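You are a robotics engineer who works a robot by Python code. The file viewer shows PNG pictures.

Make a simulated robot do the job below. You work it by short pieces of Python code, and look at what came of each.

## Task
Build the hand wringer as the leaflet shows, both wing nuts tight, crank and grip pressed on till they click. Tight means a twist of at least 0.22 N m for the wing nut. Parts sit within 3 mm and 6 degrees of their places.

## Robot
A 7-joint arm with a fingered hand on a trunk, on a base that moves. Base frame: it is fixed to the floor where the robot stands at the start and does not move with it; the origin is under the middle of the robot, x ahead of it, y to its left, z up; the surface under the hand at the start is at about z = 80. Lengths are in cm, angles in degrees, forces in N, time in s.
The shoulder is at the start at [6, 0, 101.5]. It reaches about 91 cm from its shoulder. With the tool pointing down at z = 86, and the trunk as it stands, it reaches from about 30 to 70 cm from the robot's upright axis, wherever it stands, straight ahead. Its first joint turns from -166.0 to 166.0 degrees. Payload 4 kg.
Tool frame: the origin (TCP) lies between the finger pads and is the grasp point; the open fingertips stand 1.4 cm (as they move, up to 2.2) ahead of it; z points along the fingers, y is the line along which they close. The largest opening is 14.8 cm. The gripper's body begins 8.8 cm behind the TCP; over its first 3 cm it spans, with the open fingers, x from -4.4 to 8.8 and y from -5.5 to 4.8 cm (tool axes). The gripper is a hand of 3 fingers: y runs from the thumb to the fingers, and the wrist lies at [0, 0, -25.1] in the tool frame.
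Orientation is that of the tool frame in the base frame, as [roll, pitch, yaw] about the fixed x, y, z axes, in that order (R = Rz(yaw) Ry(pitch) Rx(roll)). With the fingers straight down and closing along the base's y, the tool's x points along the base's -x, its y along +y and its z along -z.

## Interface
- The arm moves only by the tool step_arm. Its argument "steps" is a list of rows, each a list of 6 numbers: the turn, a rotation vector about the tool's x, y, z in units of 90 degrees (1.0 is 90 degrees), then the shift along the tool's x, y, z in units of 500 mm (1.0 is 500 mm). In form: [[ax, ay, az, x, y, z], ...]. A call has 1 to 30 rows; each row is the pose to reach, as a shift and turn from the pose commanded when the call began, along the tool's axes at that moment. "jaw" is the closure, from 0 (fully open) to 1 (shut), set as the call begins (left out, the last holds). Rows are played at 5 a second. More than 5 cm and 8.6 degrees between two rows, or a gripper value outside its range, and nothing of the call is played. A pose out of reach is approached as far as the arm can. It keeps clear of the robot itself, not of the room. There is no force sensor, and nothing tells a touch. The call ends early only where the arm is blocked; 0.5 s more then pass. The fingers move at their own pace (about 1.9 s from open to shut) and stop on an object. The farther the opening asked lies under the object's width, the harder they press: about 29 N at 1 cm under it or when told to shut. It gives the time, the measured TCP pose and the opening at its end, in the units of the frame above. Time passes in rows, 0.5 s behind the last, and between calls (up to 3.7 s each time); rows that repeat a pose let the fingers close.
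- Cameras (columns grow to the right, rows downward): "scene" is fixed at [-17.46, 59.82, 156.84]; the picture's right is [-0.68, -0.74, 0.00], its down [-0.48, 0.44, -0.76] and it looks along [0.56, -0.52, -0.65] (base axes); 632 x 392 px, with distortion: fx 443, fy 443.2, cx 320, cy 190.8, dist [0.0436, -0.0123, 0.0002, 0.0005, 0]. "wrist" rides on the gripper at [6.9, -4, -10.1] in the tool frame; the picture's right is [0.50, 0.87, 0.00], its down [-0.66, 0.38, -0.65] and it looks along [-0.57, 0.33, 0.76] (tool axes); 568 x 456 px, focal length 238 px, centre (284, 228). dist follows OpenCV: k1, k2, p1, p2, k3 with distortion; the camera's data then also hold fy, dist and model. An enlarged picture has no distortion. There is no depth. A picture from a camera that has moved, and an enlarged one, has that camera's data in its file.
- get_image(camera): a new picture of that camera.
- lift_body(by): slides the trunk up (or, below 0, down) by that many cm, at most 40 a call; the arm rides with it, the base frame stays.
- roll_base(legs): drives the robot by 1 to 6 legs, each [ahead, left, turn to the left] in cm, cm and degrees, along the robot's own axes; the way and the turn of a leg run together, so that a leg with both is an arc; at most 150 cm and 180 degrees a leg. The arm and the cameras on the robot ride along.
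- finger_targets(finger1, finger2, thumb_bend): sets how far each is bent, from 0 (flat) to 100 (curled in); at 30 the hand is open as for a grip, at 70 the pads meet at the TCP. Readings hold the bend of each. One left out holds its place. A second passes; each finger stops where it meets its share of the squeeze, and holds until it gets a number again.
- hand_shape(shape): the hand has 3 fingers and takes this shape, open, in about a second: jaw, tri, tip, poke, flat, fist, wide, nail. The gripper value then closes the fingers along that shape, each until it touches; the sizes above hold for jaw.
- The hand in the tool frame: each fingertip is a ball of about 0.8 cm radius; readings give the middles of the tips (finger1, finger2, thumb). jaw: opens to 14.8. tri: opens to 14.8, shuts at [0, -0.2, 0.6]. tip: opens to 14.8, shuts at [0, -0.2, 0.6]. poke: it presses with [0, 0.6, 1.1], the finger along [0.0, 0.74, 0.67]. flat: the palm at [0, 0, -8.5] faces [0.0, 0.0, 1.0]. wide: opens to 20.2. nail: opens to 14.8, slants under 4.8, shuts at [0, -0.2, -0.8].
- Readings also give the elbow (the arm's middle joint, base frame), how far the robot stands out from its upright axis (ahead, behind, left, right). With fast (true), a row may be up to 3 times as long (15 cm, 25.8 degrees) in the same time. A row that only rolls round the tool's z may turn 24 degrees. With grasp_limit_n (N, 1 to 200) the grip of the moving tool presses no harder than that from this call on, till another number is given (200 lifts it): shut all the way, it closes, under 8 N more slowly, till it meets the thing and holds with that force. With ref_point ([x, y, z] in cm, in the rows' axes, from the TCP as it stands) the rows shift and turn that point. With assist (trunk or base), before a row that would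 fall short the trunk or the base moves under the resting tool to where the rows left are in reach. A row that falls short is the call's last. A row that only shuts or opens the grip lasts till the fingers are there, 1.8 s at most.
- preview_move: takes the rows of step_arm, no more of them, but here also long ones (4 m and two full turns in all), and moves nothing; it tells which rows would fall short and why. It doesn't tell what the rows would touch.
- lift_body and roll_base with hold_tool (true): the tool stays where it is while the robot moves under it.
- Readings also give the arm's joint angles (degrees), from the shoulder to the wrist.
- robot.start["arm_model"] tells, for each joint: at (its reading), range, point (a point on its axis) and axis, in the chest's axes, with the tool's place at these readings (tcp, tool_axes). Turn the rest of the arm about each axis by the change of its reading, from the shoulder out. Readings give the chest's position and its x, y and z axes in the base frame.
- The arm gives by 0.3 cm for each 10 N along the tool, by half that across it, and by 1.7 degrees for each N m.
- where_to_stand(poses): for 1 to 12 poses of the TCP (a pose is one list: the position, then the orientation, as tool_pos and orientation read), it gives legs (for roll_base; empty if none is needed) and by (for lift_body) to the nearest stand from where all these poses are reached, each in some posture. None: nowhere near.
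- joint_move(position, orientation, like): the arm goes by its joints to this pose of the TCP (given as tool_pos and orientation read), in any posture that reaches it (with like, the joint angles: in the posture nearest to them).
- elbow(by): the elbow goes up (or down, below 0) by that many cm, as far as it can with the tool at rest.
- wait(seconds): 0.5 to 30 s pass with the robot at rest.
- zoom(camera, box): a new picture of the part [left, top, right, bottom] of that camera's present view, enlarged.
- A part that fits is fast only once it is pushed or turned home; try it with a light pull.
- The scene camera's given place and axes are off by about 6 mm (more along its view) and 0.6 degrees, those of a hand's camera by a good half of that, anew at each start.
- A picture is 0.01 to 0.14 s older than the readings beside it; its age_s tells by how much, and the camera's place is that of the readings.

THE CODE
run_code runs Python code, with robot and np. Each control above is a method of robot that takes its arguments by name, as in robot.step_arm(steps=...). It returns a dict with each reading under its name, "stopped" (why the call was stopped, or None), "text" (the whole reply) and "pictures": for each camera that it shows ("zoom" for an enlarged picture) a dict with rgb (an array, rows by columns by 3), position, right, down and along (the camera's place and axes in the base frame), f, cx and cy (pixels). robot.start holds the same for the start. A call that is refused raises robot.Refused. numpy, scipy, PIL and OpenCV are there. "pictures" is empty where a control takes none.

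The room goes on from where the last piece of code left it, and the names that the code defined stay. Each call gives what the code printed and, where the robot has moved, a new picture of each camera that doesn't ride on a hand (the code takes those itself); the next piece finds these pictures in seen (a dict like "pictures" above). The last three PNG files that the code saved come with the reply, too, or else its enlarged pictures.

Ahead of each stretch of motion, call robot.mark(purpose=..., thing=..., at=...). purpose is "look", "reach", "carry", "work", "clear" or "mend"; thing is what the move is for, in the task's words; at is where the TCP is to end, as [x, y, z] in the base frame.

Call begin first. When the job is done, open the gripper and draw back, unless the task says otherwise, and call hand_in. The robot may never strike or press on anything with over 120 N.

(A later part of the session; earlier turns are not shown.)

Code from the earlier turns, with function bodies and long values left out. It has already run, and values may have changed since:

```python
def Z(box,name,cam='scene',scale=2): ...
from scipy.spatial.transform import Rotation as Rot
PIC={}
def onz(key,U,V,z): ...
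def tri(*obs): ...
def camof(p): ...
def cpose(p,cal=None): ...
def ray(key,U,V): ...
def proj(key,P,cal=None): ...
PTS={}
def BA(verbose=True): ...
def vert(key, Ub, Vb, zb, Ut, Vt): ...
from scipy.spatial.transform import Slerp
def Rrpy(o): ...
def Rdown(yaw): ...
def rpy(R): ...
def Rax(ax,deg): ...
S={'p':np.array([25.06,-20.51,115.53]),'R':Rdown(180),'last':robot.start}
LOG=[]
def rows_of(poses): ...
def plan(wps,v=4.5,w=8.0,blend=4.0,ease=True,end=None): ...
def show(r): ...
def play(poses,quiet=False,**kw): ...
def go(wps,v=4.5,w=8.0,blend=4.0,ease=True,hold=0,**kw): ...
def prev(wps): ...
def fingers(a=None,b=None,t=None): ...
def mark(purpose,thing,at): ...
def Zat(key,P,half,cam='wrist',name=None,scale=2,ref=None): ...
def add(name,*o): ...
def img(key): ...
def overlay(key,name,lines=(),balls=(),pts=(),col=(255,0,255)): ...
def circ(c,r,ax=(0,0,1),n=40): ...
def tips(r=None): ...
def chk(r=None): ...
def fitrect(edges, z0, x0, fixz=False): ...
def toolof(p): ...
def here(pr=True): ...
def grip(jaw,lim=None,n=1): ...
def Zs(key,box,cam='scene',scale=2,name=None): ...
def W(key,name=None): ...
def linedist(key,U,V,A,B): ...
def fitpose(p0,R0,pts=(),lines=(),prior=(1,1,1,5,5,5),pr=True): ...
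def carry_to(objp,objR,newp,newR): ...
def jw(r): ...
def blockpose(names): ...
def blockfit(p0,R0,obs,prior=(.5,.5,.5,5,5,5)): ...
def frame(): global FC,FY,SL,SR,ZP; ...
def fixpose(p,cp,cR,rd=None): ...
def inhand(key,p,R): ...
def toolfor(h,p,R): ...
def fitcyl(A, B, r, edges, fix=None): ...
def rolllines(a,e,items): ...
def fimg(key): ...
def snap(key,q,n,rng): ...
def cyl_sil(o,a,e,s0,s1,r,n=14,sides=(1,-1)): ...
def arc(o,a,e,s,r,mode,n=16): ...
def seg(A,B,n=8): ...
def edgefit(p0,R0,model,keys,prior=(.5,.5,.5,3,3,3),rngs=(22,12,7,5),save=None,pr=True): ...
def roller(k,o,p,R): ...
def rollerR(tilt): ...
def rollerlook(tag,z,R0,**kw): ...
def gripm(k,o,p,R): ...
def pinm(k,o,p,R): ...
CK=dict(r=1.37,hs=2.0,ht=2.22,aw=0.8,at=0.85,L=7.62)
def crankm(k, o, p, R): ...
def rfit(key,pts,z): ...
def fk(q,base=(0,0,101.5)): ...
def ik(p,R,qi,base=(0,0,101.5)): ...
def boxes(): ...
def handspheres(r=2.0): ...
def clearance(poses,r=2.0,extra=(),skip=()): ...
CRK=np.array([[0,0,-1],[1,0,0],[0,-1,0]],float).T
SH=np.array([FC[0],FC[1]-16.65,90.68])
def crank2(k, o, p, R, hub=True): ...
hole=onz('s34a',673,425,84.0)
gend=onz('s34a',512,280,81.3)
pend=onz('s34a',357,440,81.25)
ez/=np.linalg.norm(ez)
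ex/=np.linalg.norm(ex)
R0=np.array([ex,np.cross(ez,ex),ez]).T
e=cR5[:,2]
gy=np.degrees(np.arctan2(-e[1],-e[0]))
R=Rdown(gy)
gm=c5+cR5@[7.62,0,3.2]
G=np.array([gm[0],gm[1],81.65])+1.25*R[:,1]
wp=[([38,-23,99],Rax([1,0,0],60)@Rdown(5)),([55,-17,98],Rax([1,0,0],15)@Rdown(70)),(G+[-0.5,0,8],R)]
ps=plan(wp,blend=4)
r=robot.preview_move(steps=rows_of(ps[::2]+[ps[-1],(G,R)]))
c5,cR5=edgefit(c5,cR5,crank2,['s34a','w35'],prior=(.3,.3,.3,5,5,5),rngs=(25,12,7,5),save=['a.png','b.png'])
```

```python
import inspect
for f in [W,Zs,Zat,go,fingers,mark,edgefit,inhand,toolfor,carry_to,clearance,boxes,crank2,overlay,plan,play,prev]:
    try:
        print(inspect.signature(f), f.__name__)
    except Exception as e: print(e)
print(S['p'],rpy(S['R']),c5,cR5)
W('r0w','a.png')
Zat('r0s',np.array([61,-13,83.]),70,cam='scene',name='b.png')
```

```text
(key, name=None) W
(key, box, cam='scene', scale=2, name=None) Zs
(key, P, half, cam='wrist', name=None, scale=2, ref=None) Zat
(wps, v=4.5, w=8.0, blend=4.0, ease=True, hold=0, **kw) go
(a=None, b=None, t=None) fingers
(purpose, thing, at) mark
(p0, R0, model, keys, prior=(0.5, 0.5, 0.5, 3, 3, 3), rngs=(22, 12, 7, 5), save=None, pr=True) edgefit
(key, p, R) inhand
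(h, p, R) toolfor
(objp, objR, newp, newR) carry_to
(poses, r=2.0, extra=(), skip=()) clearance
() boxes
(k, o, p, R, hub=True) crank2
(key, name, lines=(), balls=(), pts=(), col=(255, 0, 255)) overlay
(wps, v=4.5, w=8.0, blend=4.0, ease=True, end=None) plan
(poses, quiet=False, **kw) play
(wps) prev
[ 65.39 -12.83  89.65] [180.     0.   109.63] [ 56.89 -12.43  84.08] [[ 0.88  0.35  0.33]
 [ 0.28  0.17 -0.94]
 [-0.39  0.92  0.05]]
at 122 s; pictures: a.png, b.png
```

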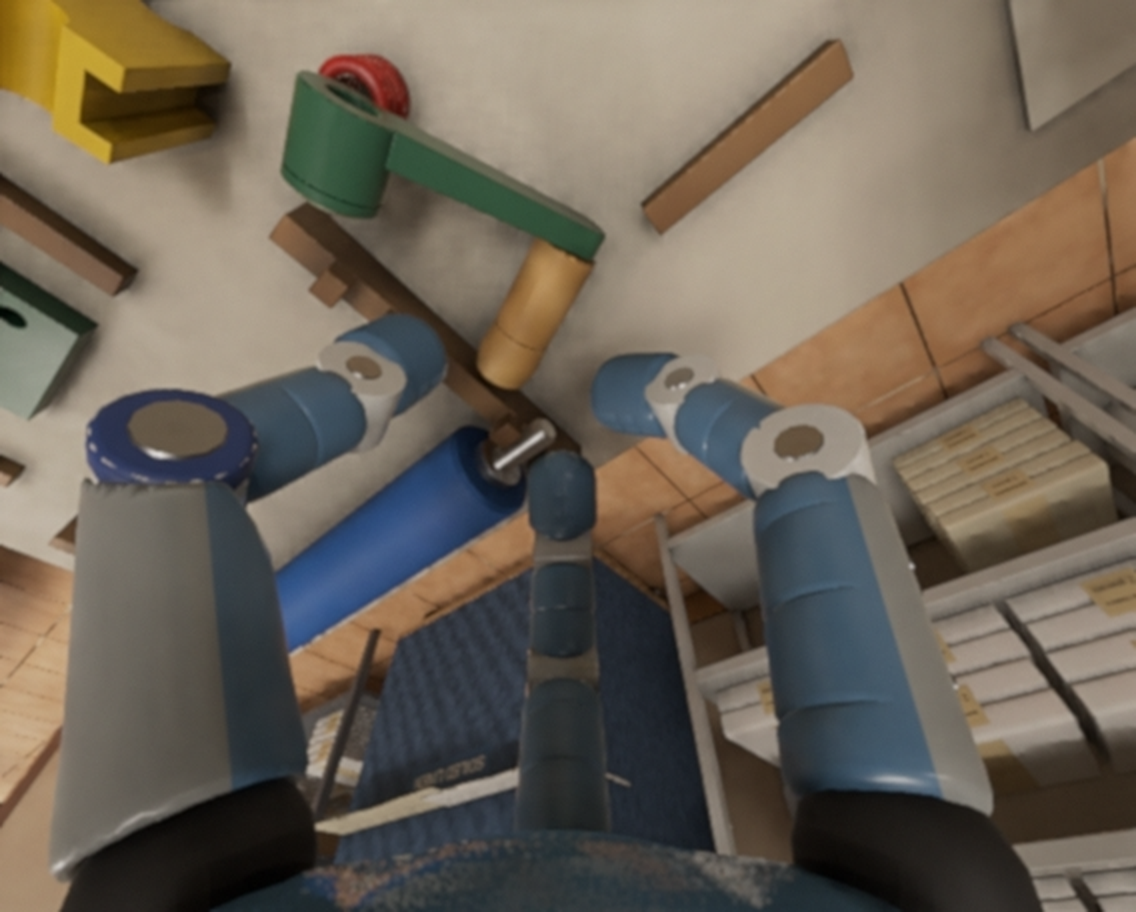

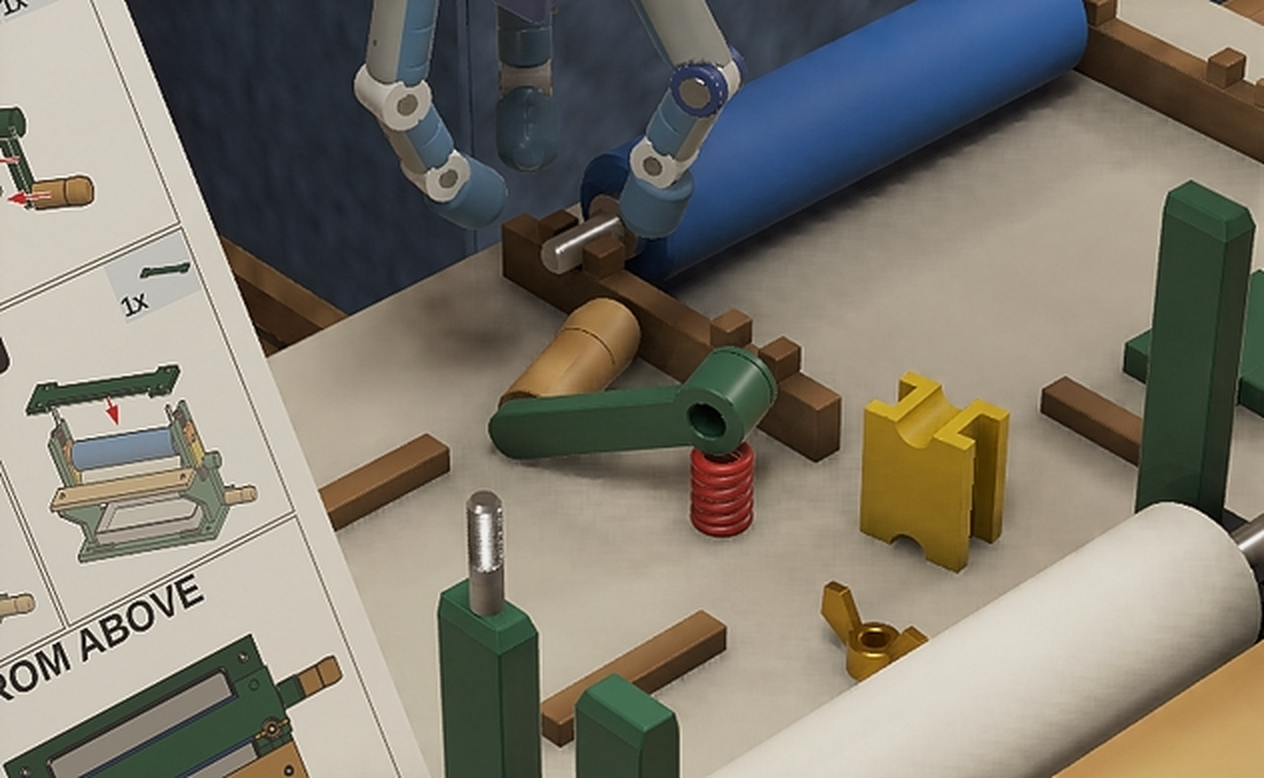

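```python
print(CRK, SH)
Zs('leaf1',[150,20,330,200],name='a.png')
```

```text
[[ 0.  1.  0.]
 [ 0.  0. -1.]
 [-1.  0.  0.]] [ 35.31 -16.05  90.68]
at 122 s; pictures: a.png
```

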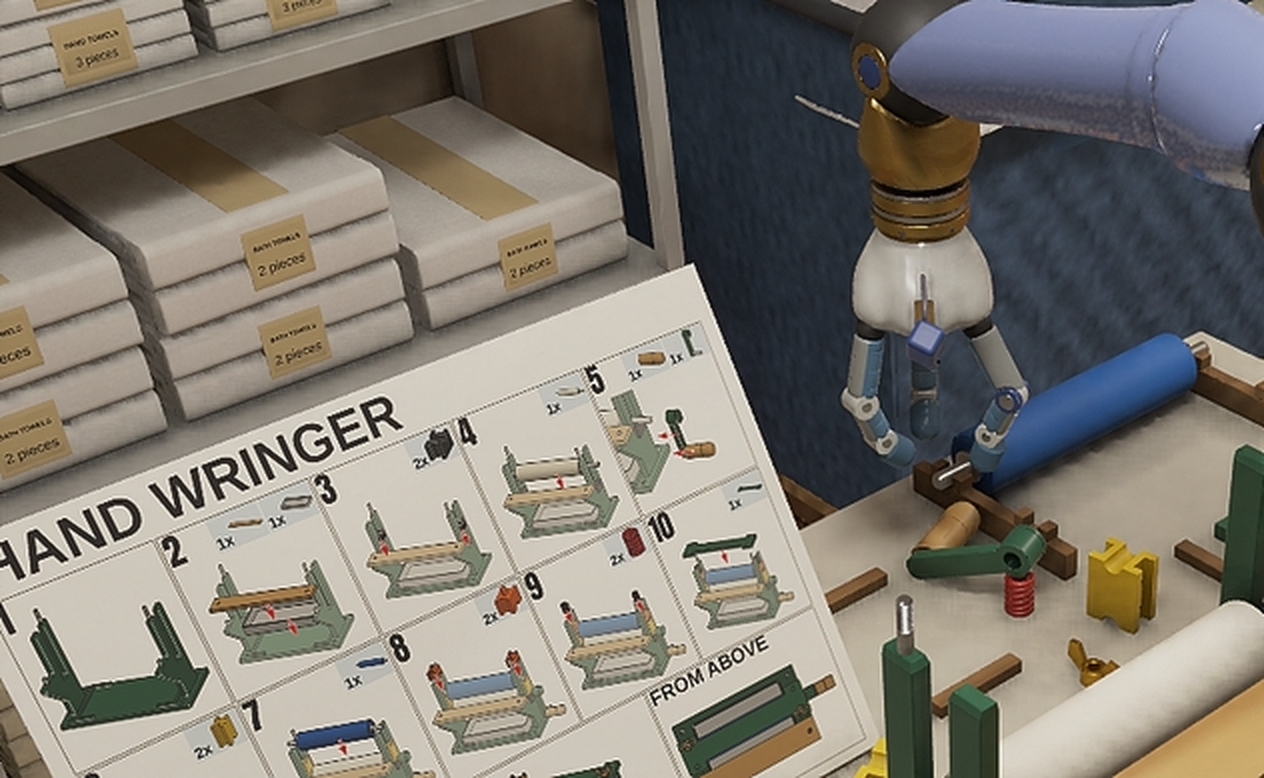

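```python
Zat('r0z',c5+cR5@[4,0,2.5],130,name='c.png')
c6,cR6=edgefit(c5,cR5,crank2,['r0z','r0s'],prior=(.3,.3,.3,2,2,2),rngs=(10,7,5),save=['a.png','b.png'])
gm=c6+cR6@[7.62,0,3.2];print(gm,cR6[:,2],CK)
print(S['last']['fingertips'],S['last']['tool_pos'])
```

```text
pos [ 56.89 -12.44  84.09] rpy [87.18 22.74 18.  ] delta [-0.   -0.01  0.01  0.25  0.03 -0.03] sd [0.01 0.01 0.01 0.23 0.13 0.11] n 187 inl 142
[ 64.62 -13.29  81.29] [ 0.33 -0.94  0.05] {'r': 1.3, 'hs': 2.1, 'ht': 2.35, 'aw': 0.88, 'at': 0.9, 'L': 7.62}
[[1.49, 0.89, 0.67], [-1.55, 0.91, 0.6], [-0.02, -4.12, 0.6]] [65.5, -12.94, 89.64]
at 122 s; pictures: c.png, a.png, b.png
```

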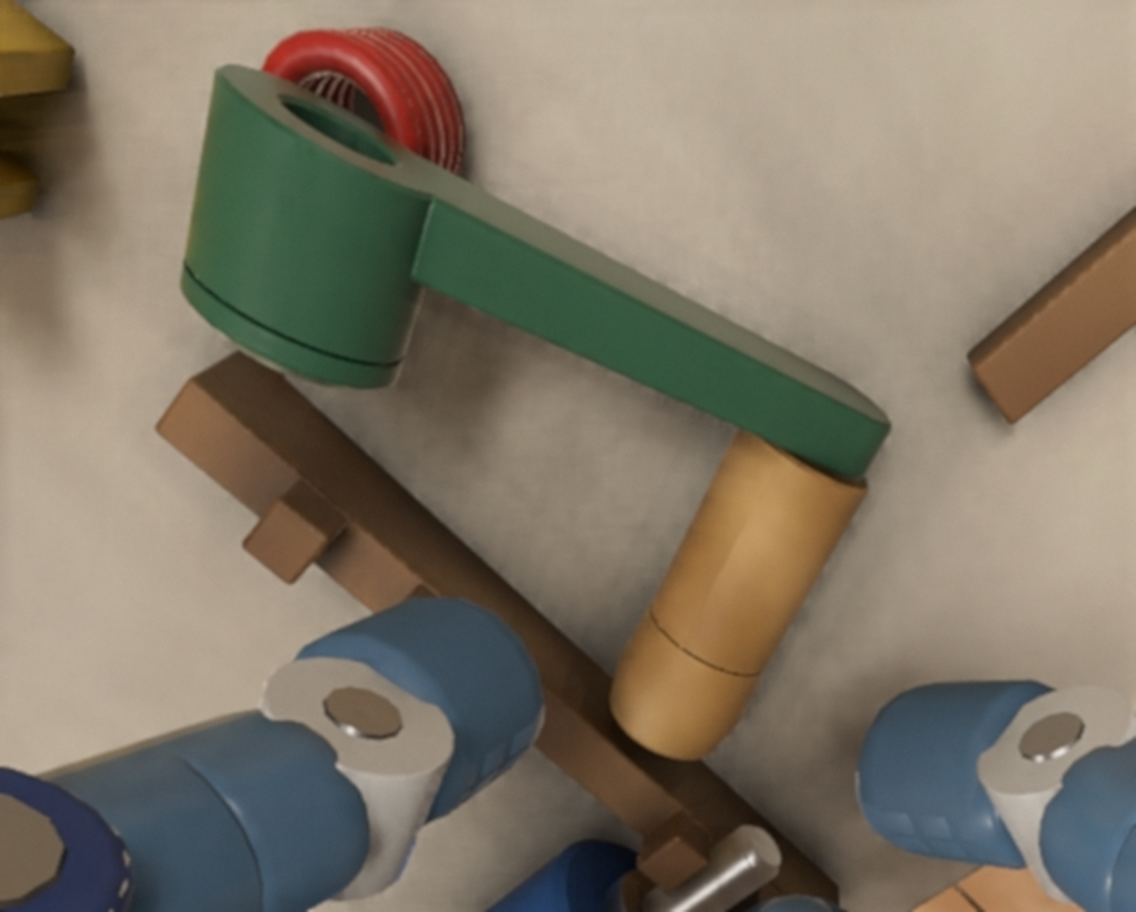

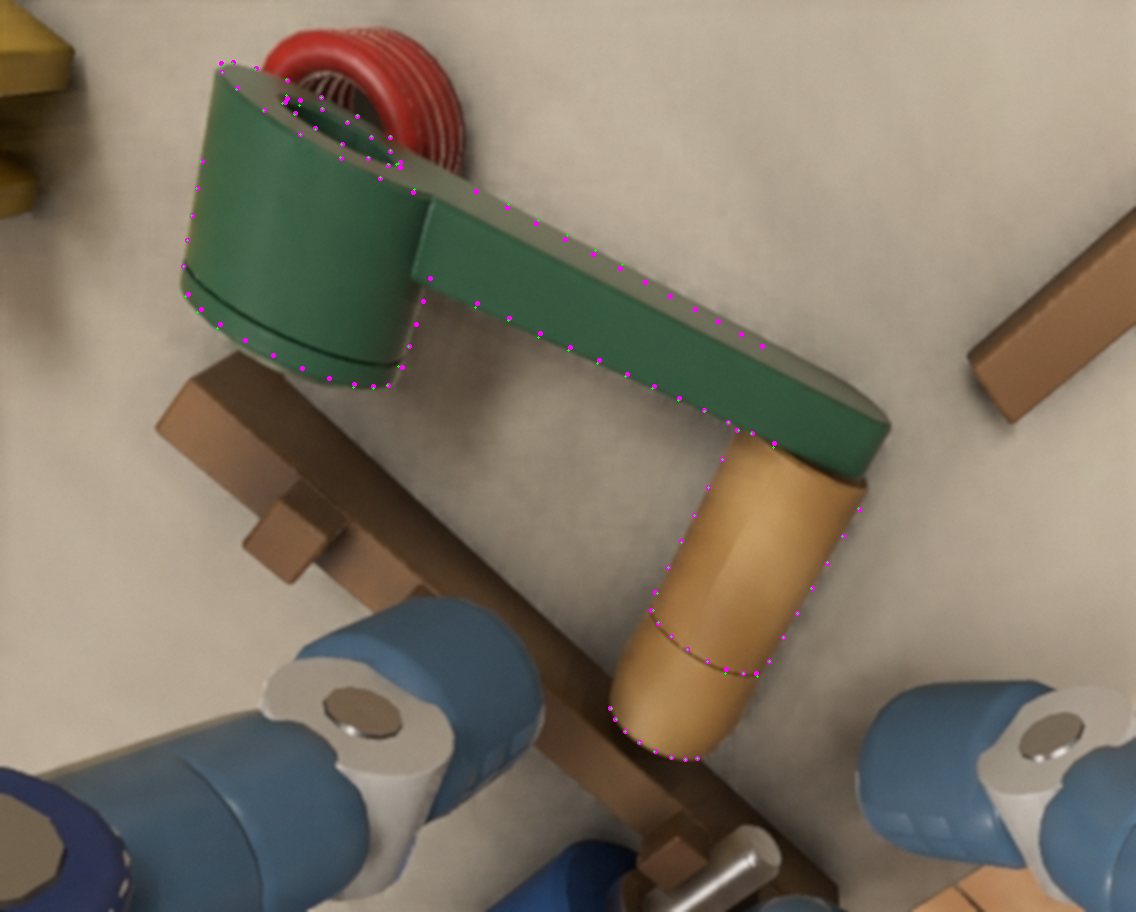

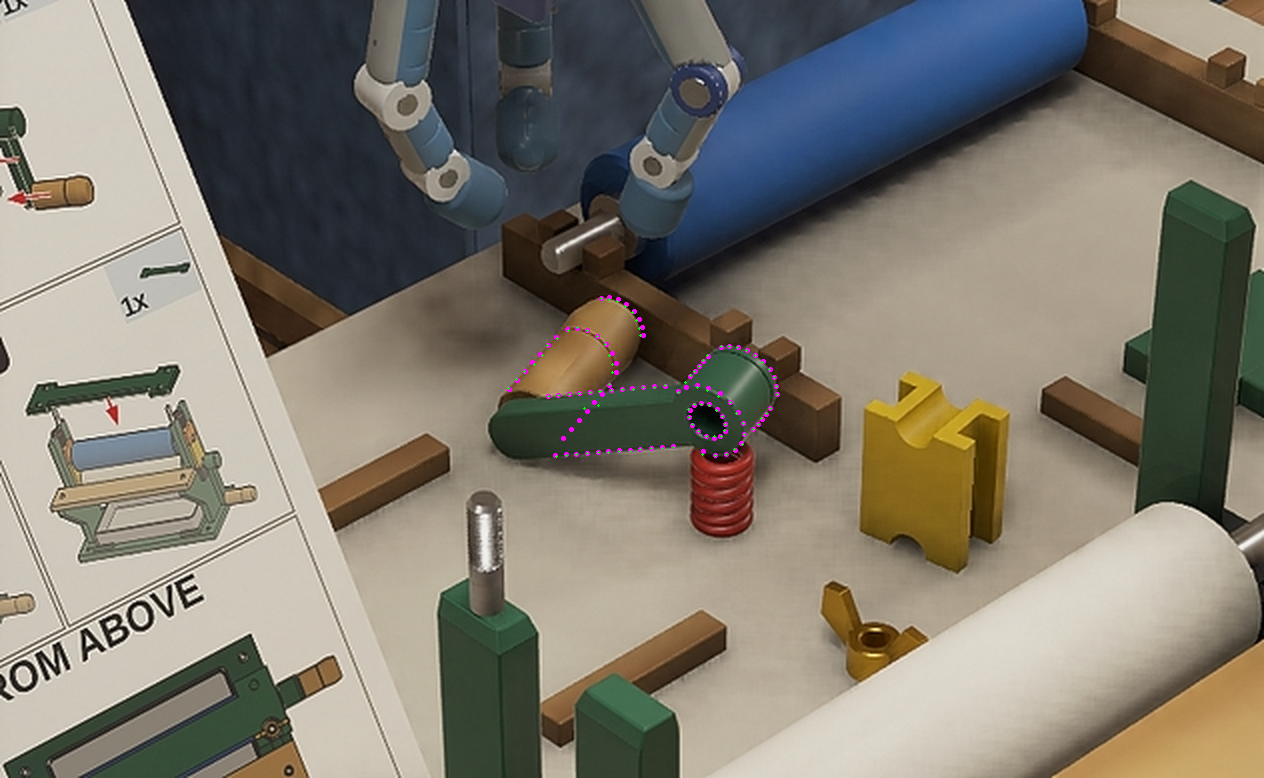

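```python
e=cR6[:,2];yawc=np.degrees(np.arctan2(-e[1],-e[0]));print(yawc)
Rg=Rdown(yawc);ty=Rg[:,1]
G=gm+1.25*ty;G[2]=81.7
G1=gm+1.5*ty;G1[2]=83.6;G2=G1.copy();G2[2]=81.9
mark('mend','crank',G)
go([(G1,Rg),(G2,Rg,1.5),(G,Rg,1.0)],v=3,blend=0.3)
W('r1w','a.png');Zat('r1s',np.array([61,-13,83.]),60,cam='scene',name='b.png')
```

```text
109.0894519186009
t 122.8 pos [ 65.79 -12.9   81.63] ori [-179.8, 0.1, 109.3] | err [-0.01 -0.02 -0.07] [-0.16  0.16  0.21] | open 3.69 bend [65.0, 65.0, 52.0] | q [27.1, 61.2, 33.5, 56.8, -31.2, 69.8, -16.7] trunk [-45.0, 14.0] stopped None
at 123 s; pictures: scene, a.png, b.png
```

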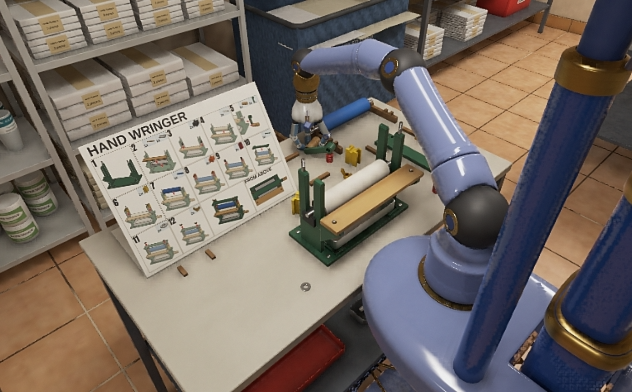

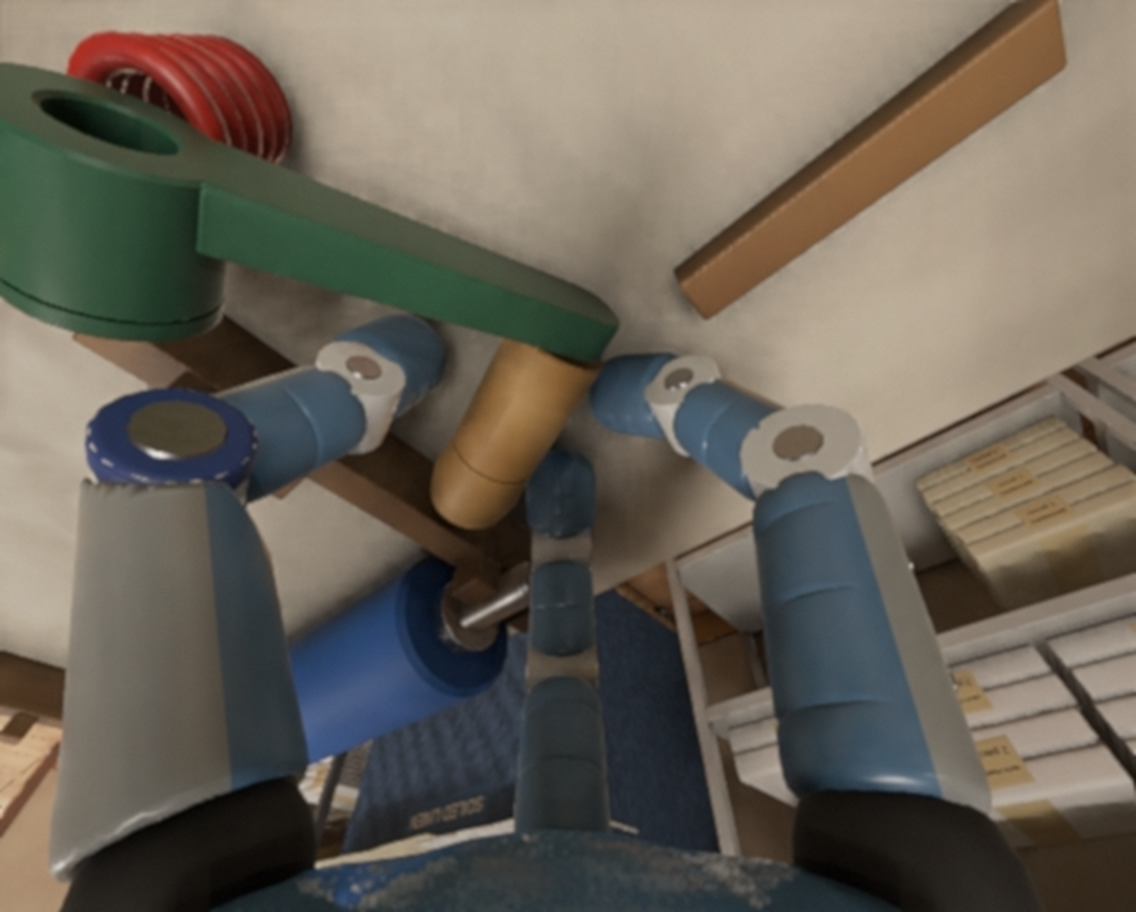

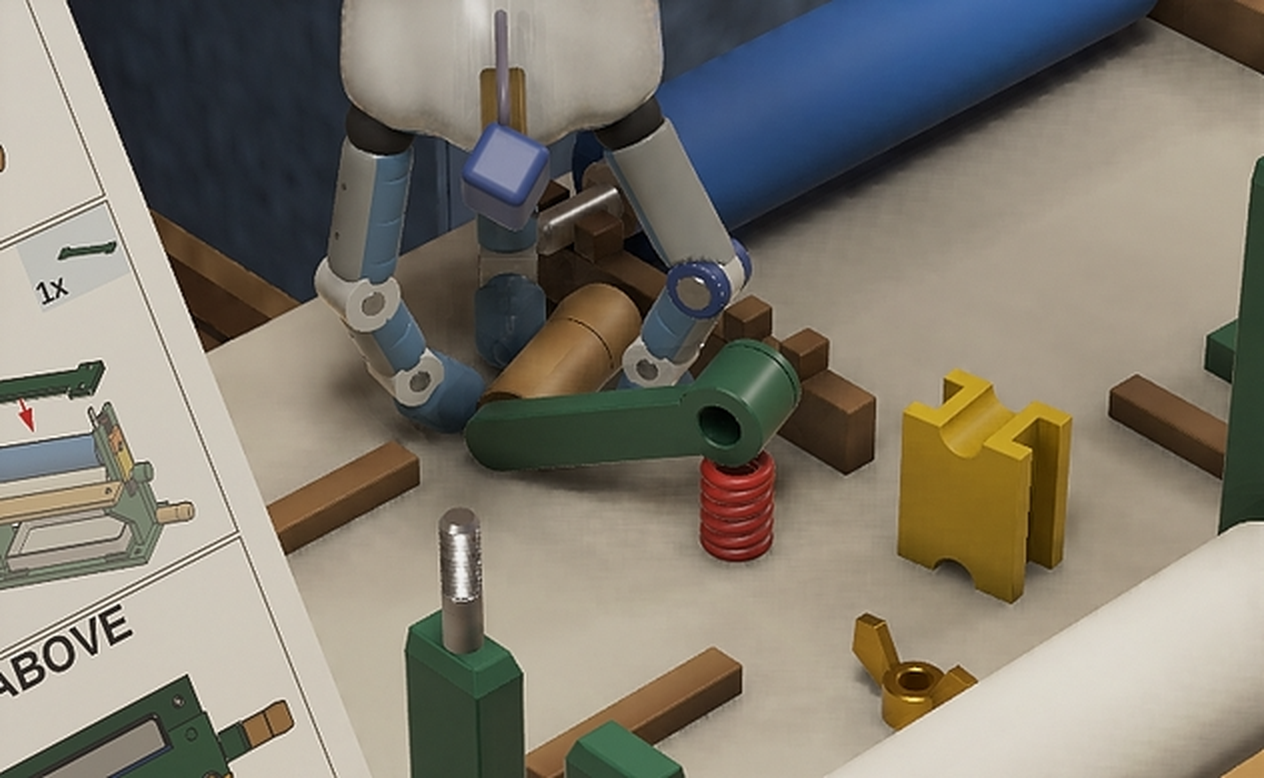

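```python
fingers(66.3,66.3,64)
W('r2w','a.png');Zat('r2s',np.array([61,-13,83.]),60,cam='scene',name='b.png')
c7,cR7=edgefit(c6,cR6,crank2,['r2w','r2s'],prior=(.4,.4,.4,3,3,3),rngs=(16,10,7,5),save=['a.png','b.png'])
print(inhand('r2w',c7+cR7@[7.62,0,3.2],cR7))
```

```text
t 124.1 pos [ 65.79 -12.9   81.66] ori [-179.8, 0.1, 109.3] | err [-0.01 -0.02 -0.04] [-0.16  0.16  0.21] | open 2.07 bend [65.0, 65.0, 64.0] | q [27.1, 61.2, 33.5, 56.8, -31.2, 69.8, -16.7] trunk [-45.0, 14.0] stopped None
tips [[1.28, 1.11, 0.62], [-1.35, 1.1, 0.66], [-0.01, -2.21, 0.79]]
pos [ 57.04 -12.36  84.27] rpy [89.91 21.68 19.32] delta [ 0.15  0.08  0.19  2.74 -0.2   0.28] sd [0.02 0.02 0.02 0.33 0.18 0.17] n 147 inl 91
(array([ 0.23, -0.98,  0.2 ]), array([[ 0.  ,  0.  , -1.  ],
       [ 0.93,  0.37,  0.  ],
       [ 0.37, -0.93,  0.  ]]))
at 124 s; pictures: scene, a.png, b.png
```

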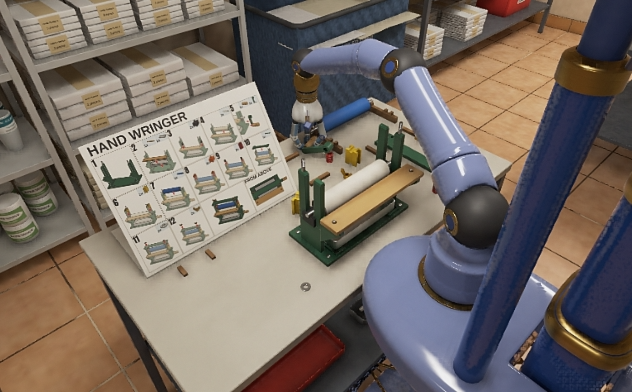

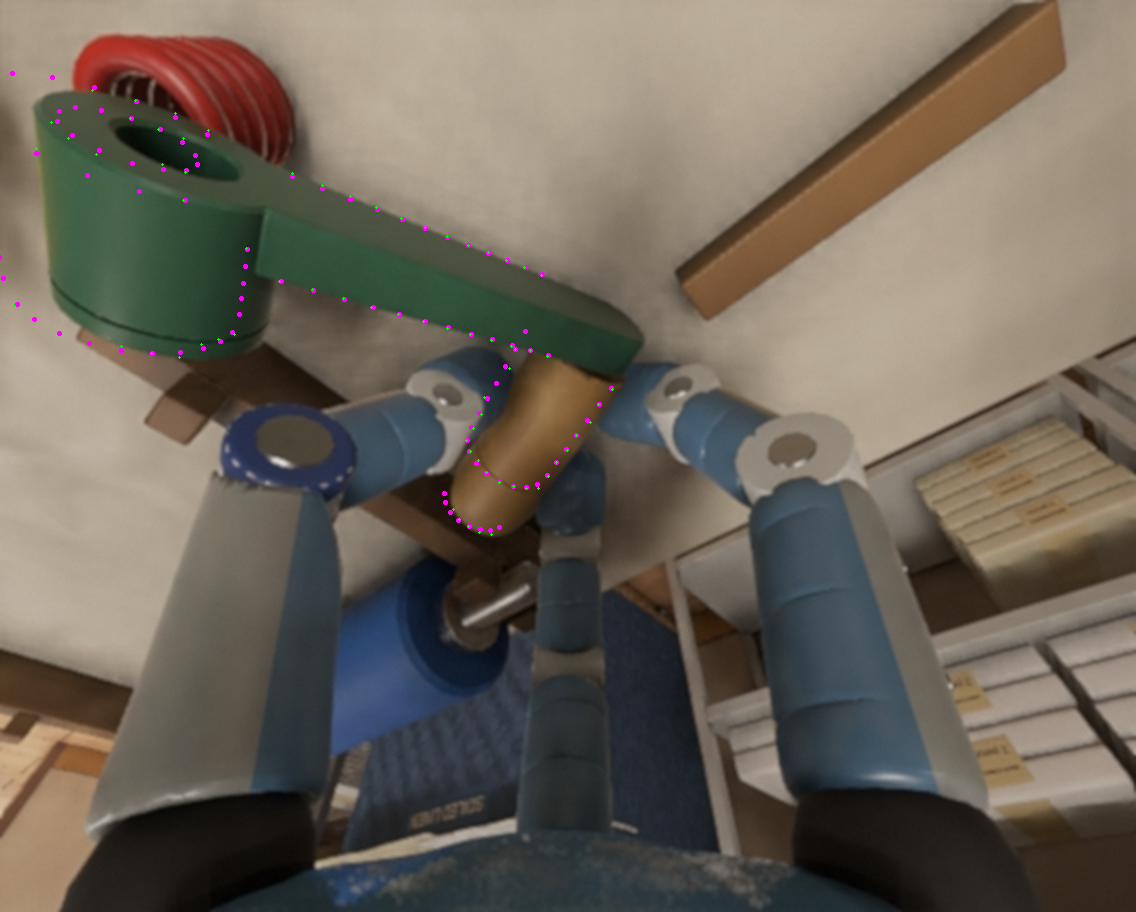

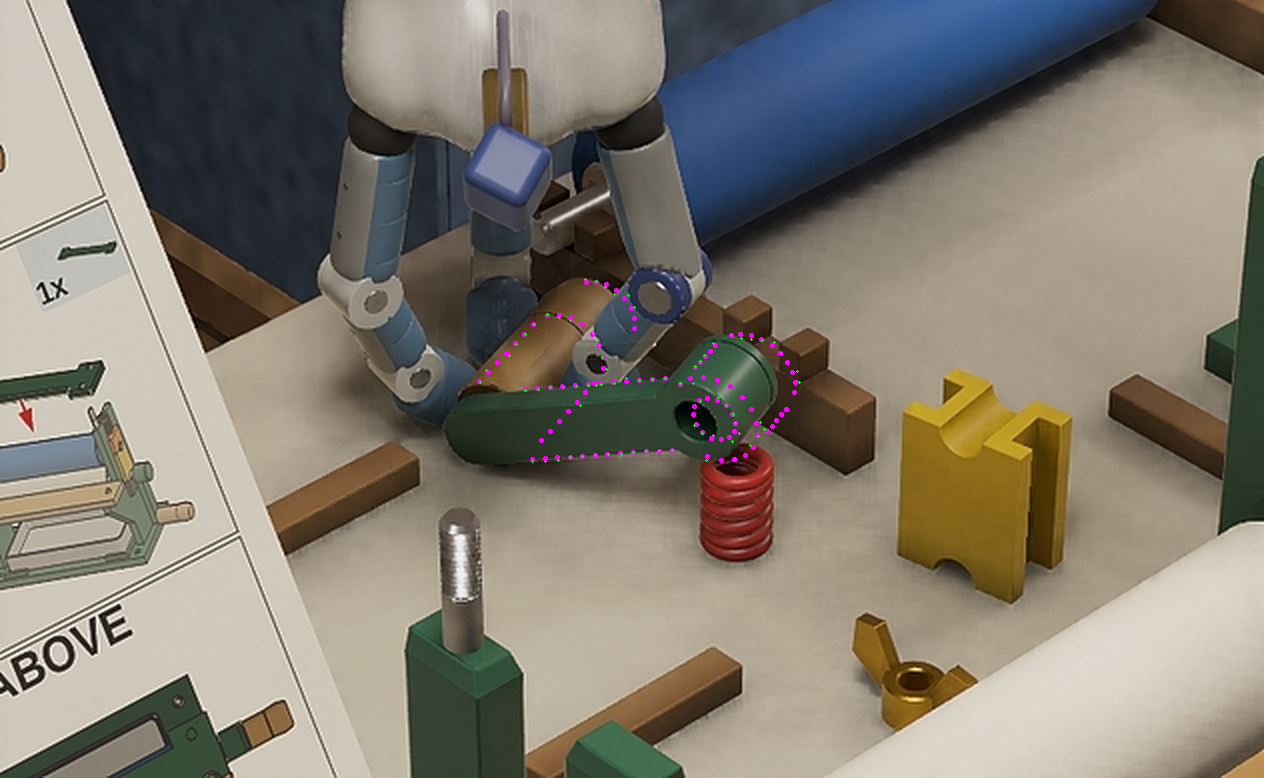

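```python
c7,cR7=edgefit(c7+0.5*ty,cR7,crank2,['r2w','r2s'],prior=(.4,.4,.4,3,3,3),rngs=(24,16,10,7,5),save=['a.png','b.png'])
print(inhand('r2w',c7+cR7@[7.62,0,3.2],cR7))
print(S['last']['text'])
```

```text
pos [ 57.49 -12.1   84.12] rpy [87.48 23.01 17.42] delta [-0.02  0.09 -0.15 -2.55  0.56 -0.98] sd [0.01 0.01 0.01 0.26 0.16 0.15] n 190 inl 157
(array([ 0.09, -0.59,  0.39]), array([[-0.03,  0.03, -1.  ],
       [ 0.92,  0.39, -0.01],
       [ 0.39, -0.92, -0.04]]))
clock: 124.1
tool_pos: [65.79, -12.9, 81.66]
orientation: [-179.8, 0.1, 109.3]
opening: 2.07
shape: fingers
bend: [65.0, 65.0, 64.0]
fingertips: [[1.28, 1.11, 0.62], [-1.35, 1.1, 0.66], [-0.01, -2.21, 0.79]]
joint angles: [27.1, 61.2, 33.5, 56.8, -31.2, 69.8, -16.7]
elbow: [34.76, -12.22, 114.86]
trunk travel left (down, up): [-45.0, 14.0]
robot x, y, heading: [0.01, -0.06, -0.1]
stands out: [71.1, 28.5, 32.2, 26.1]
chest position: [-0.03, 0.05, 101.48]
chest axes: [[1.0, 0.0, -0.0001], [0.0, 1.0, 0.0], [0.0001, 0.0, 1.0]]
at 124 s; pictures: a.png, b.png
```

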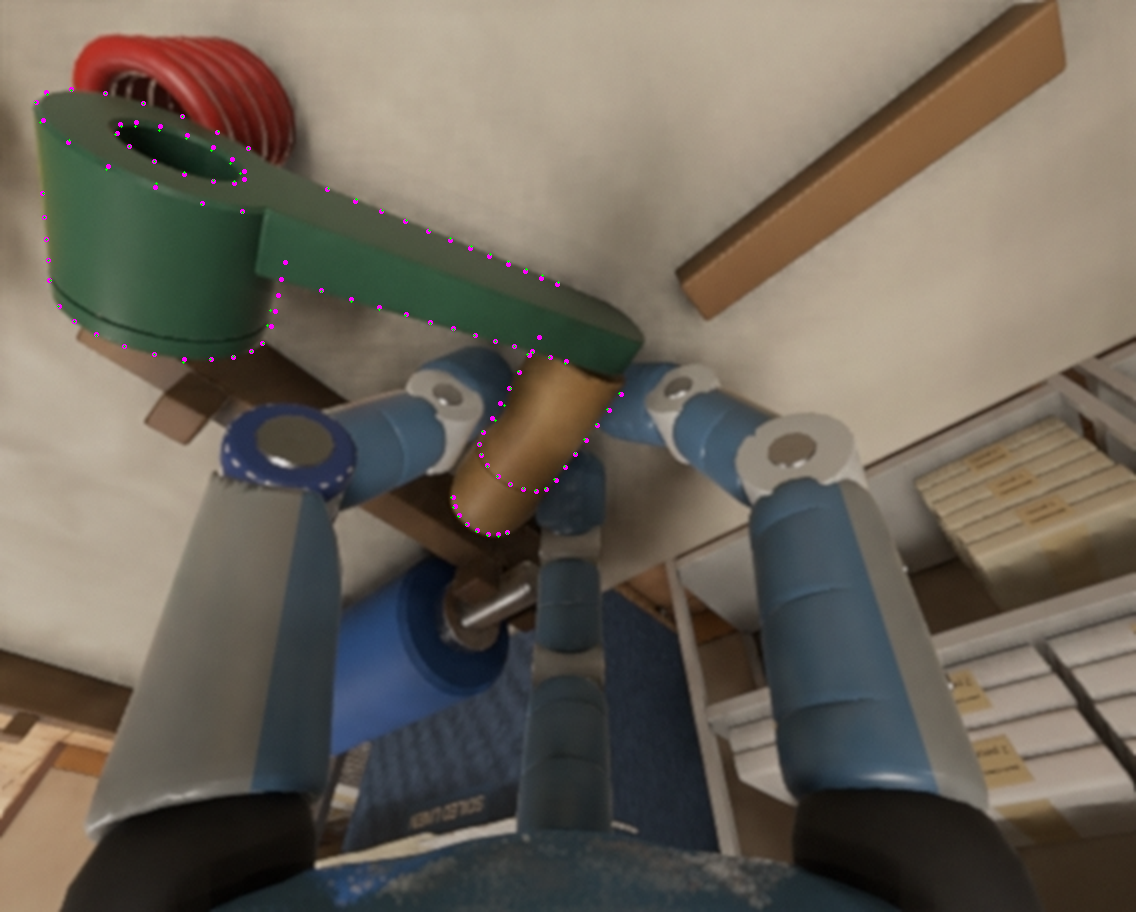

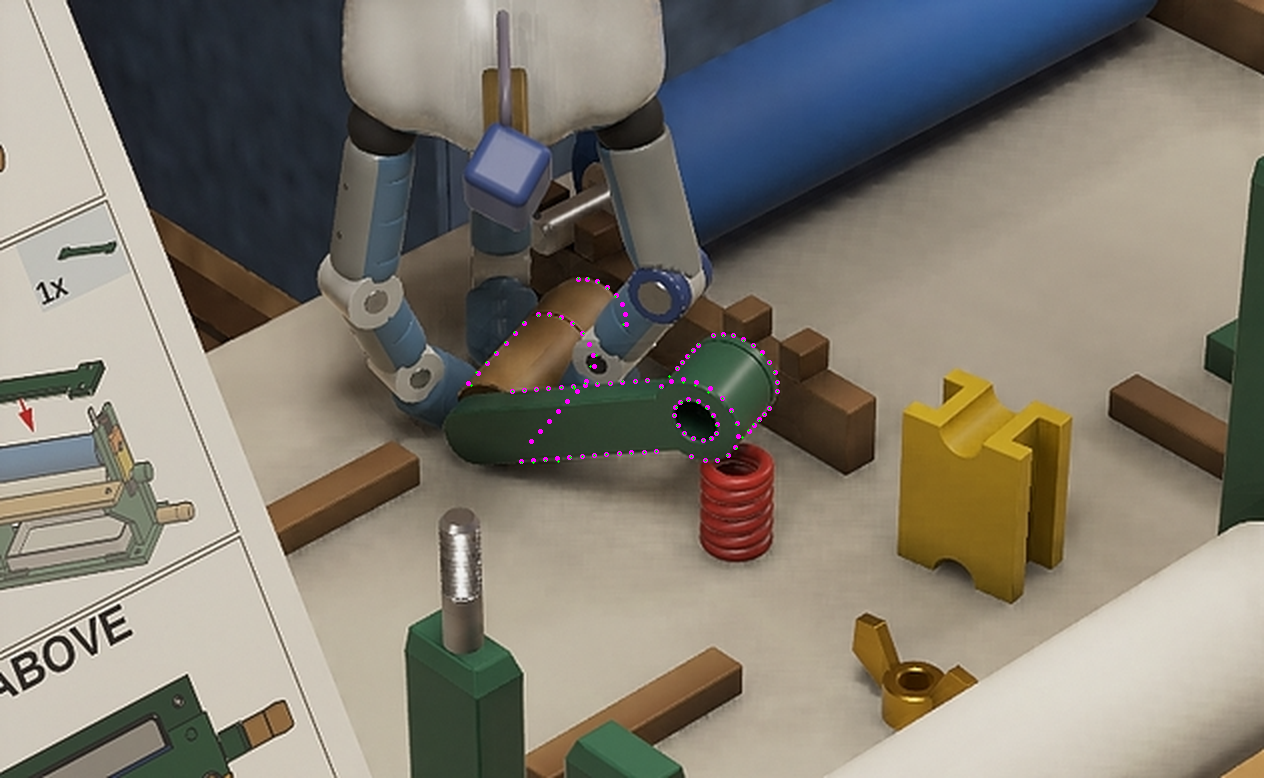

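```python
H1=inhand('r2w',c7,cR7)
p=S['p']+[0,0,1.5]
mark('mend','crank',p)
go([(p,S['R'])],v=1.0)
W('r3w','a.png');Zat('r3s',np.array([61,-13,84.]),60,cam='scene',name='b.png')
tp,tR=PIC['r3w']['tool']
c8,cR8=edgefit(tp+tR@H1[0],tR@H1[1],crank2,['r3w','r3s'],prior=(.4,.4,.4,3,3,3),rngs=(24,16,10,7,5),save=['a.png','b.png'])
print(inhand('r3w',c8+cR8@[7.62,0,3.2],cR8))
```

```text
t 124.9 pos [ 65.88 -12.82  83.11] ori [-179.9, 0.1, 109.3] | err [ 0.08  0.06 -0.09] [-0.13  0.06  0.21] | open 2.02 bend [65.0, 65.0, 64.0] | q [27.0, 60.1, 33.7, 56.1, -30.7, 71.3, -17.1] trunk [-45.0, 14.0] stopped None
pos [ 57.56 -12.04  85.51] rpy [86.84 22.69 17.12] delta [-0.01  0.03 -0.07 -0.49 -0.39 -0.04] sd [0.01 0.01 0.01 0.25 0.12 0.14] n 191 inl 157
(array([ 0.09, -0.59,  0.4 ]), array([[-0.03,  0.04, -1.  ],
       [ 0.92,  0.39, -0.02],
       [ 0.38, -0.92, -0.05]]))
at 125 s; pictures: scene, a.png, b.png
```

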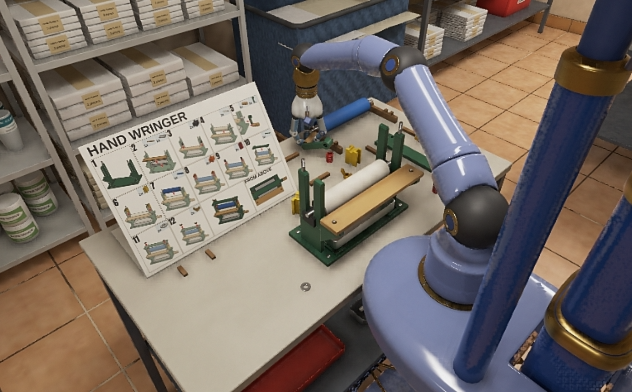

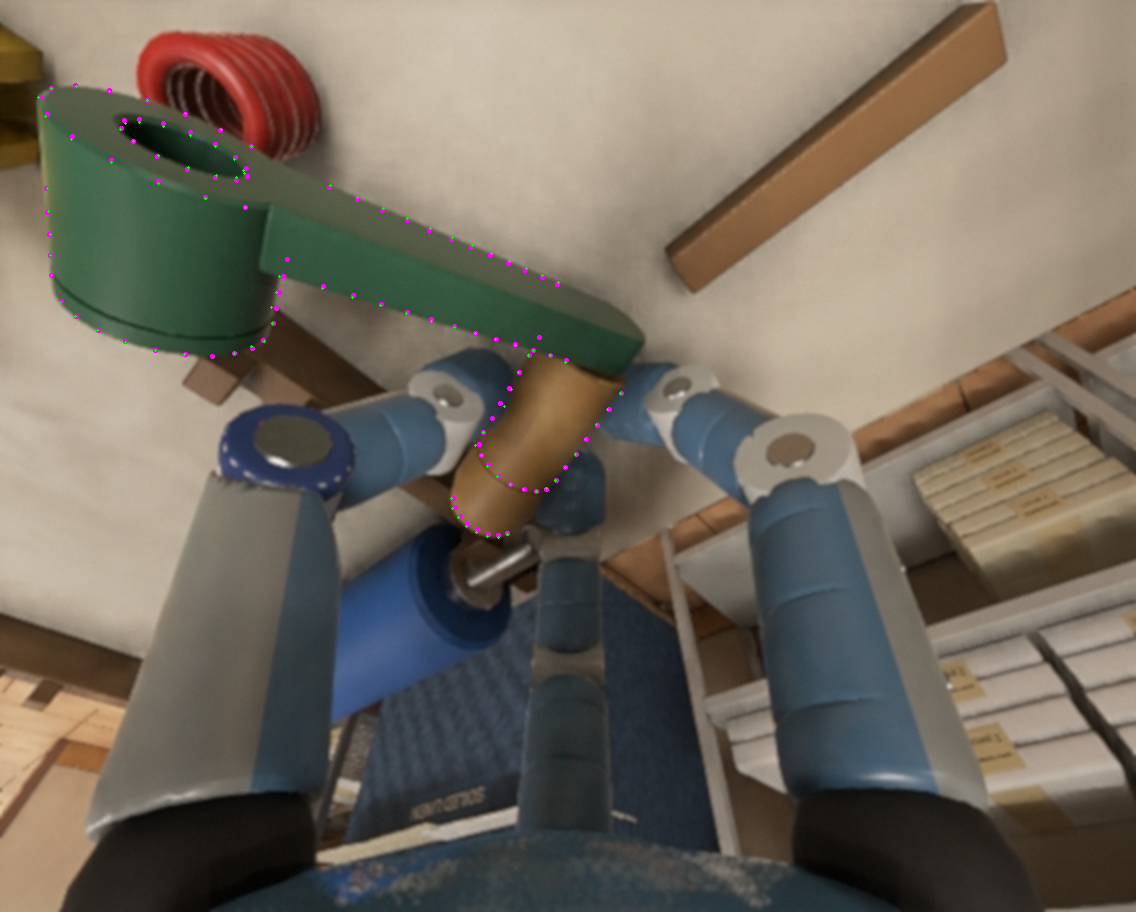

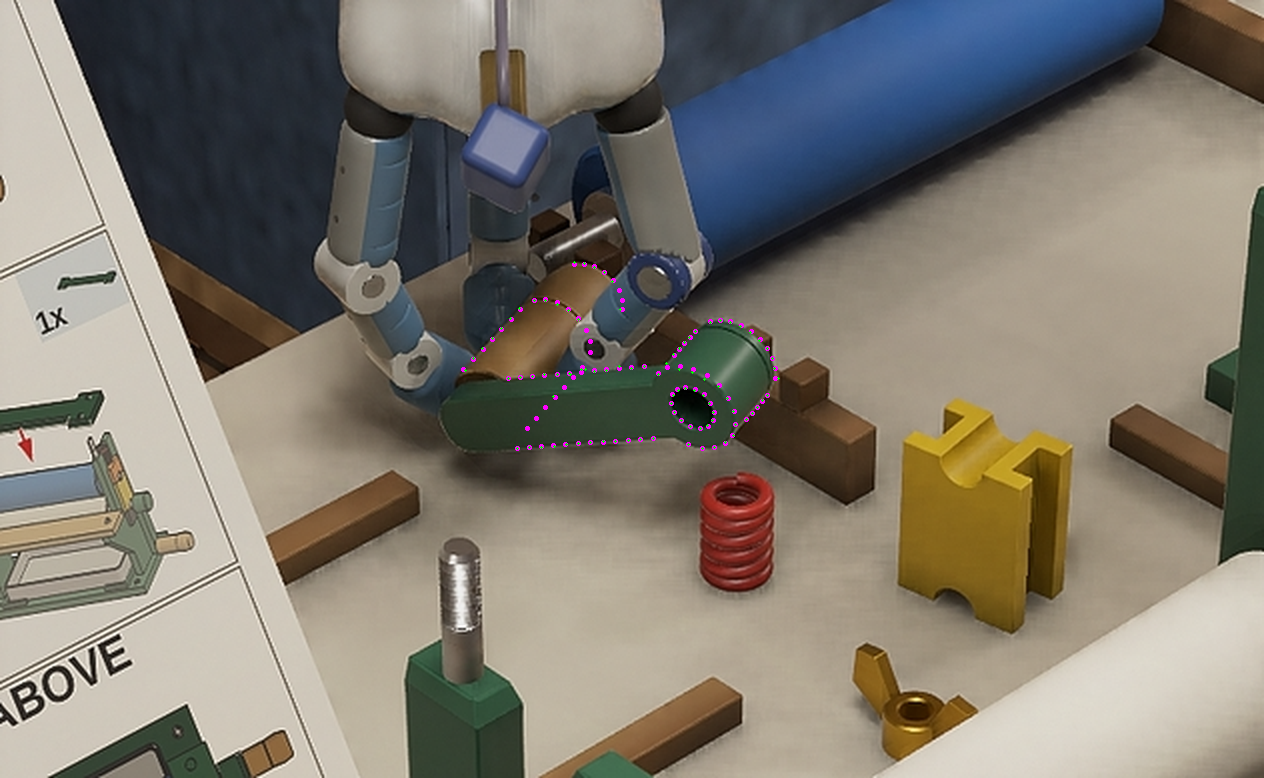

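```python
H1=inhand('r3w',c8,cR8)
def crankR(phi):
    x=np.array([np.cos(np.radians(phi)),0,-np.sin(np.radians(phi))]);z=np.array([0,-1.,0]);return np.stack([x,np.cross(z,x),z],1)
for phi in (45,55,60,65,70,80):
    p,R=toolfor(H1,[35.31,-13.95,90.68],crankR(phi))
    print(phi,p,rpy(R));clearance([(p,R)],r=[1.7,1.7,2.2],skip=('shaft',))
```

```text
45 [ 41.39 -17.25  85.43] [-157.65   -2.94   89.76]
{'cheekR': (1.1, 0), 'table': (3.6, 0)} 1
55 [ 40.39 -17.25  84.45] [-147.64   -2.85   89.25]
{'cheekR': (2.2, 0), 'table': (2.5, 0)} 1
60 [ 39.83 -17.25  84.03] [-142.63   -2.78   89.  ]
{'cheekR': (2.6, 0), 'table': (2.1, 0), 'yellowR': (3.9, 0)} 1
65 [ 39.23 -17.25  83.67] [-137.63   -2.68   88.77]
{'cheekR': (2.3, 0), 'table': (1.7, 0), 'yellowR': (2.8, 0)} 1
70 [ 38.6  -17.25  83.35] [-132.62   -2.56   88.54]
{'cheekR': (1.9, 0), 'table': (1.4, 0), 'yellowR': (1.8, 0)} 1
80 [ 37.28 -17.25  82.89] [-122.62   -2.27   88.11]
{'cheekR': (1.2, 0), 'table': (0.9, 0), 'yellowR': (0.4, 0)} 1
at 125 s; pictures: none, as the robot has not moved
```

```python
PHI=62
pa,Ra=toolfor(H1,[35.31,-17.6,90.68],crankR(PHI))
pb,Rb=toolfor(H1,[35.31,-13.95,90.68],crankR(PHI))
sl=Slerp([0,1],Rot.from_matrix([S['R'],Ra]))
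wps=[(S['p']+[-2.5,-1,7.5],sl([0.1]).as_matrix()[0]),(np.array([48,-21.,91]),sl([0.75]).as_matrix()[0]),(pa,Ra,3.0)]
ps=plan(wps,4.0,7.0,5.0)
cs=[(H1[0]+H1[1]@np.array(v,float),r) for v,r in (((0,0,1.2),1.6),((3.5,0,.45),1.0),((7.62,0,1),1.3),((7.62,0,6),1.3))]
clearance(ps,r=[1.7,1.7,2.2],extra=cs)
prev(ps+[(pb,Rb)])
q=np.array(S['last']['joint_angles'] if 'joint_angles' in S['last'] else S['last']['joint angles'],float)
def armclear(ps,q,verbose=True):
    out=[]
    for p,R in ps:
        q,e=ik(p,R,q);_,_,J=fk(q)
        best=99
        for a,b,rad in ((J[3],J[5],4.5),(J[1],J[3],5.5)):
            P=a+(b-a)*np.linspace(0,1,25)[:,None]
            for n,(lo,hi) in boxes().items():
                if n[:4] in('chee','stud','roll','boar'):
                    best=min(best,(np.linalg.norm(np.maximum(np.maximum(lo-P,P-hi),0),axis=1)-rad).min())
        out.append((q.round(0),round(e,2),round(best,1),J[3].round(0),J[5].round(0)))
    if verbose:
        for o in out[::max(1,len(out)//6)]+[out[-1]]: print(*o)
    return out
armclear(ps+[(pb,Rb)],q);
```

```text
{'cheekR': (2.9, 10), 'shaft': (1.2, 10), 'table': (1.9, 10), 'yellowR': (3.4, 0), 'blue': (-0.4, 0)} 11
every row is in reach
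fingertips at the last pose, as now bent (base frame): [[40.1, -16.0, 82.7], [40.1, -18.6, 82.6], [37.5, -17.3, 84.7]]
[ 28.  58.  34.  56. -30.  74. -17.] 0.0 5.2 [ 34. -12. 117.] [ 66. -13. 110.]
[ 29.  53.  34.  55. -28.  85. -17.] 0.0 7.5 [ 32. -12. 119.] [ 64. -15. 115.]
[ 33.  51.  31.  61. -27.  93. -15.] 0.0 8.6 [ 31. -14. 120.] [ 62. -18. 115.]
[ 36.  50.  28.  67. -26.  98. -12.] 0.0 9.3 [ 29. -15. 121.] [ 60. -21. 111.]
[ 39.  49.  26.  77. -26.  94.  -9.] 0.0 9.8 [ 29. -16. 121.] [ 57. -22. 107.]
[ 40.  50.  25.  83. -27.  91.  -7.] 0.0 8.5 [ 28. -17. 121.] [ 55. -22. 103.]
[ 38.  49.  26.  87. -25.  90.  -3.] 0.0 7.7 [ 29. -16. 121.] [ 55. -18. 103.]
at 125 s; pictures: scene
```

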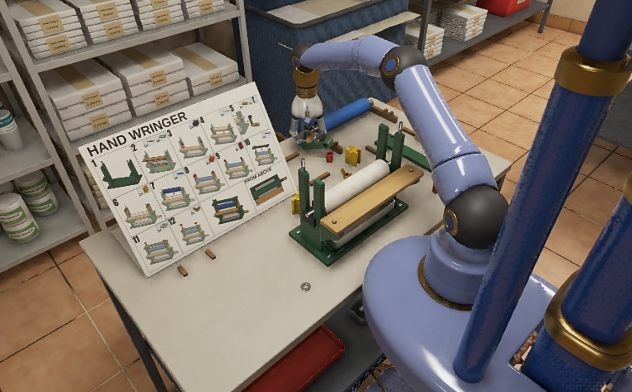

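```python
mark('carry','crank',pa)
go(wps,v=3.5,w=6.0,blend=5.0)
W('r4w','a.png');Zat('r4z',SH+[0,-0.5,0],90,name='c.png');Zat('r4s',SH+[1,-1,-1],50,cam='scene',name='b.png')
```

```text
t 127.8 pos [ 39.72 -20.94  83.94] ori [-140.5, -2.7, 88.7] | err [ 0.13 -0.04  0.06] [-0.04  0.13 -0.2 ] | open 2.11 bend [66.0, 65.0, 63.0] | q [40.6, 50.7, 25.9, 82.6, -27.2, 92.1, -6.5] trunk [-45.0, 14.0] stopped None
at 128 s; pictures: scene, a.png, c.png, b.png
```

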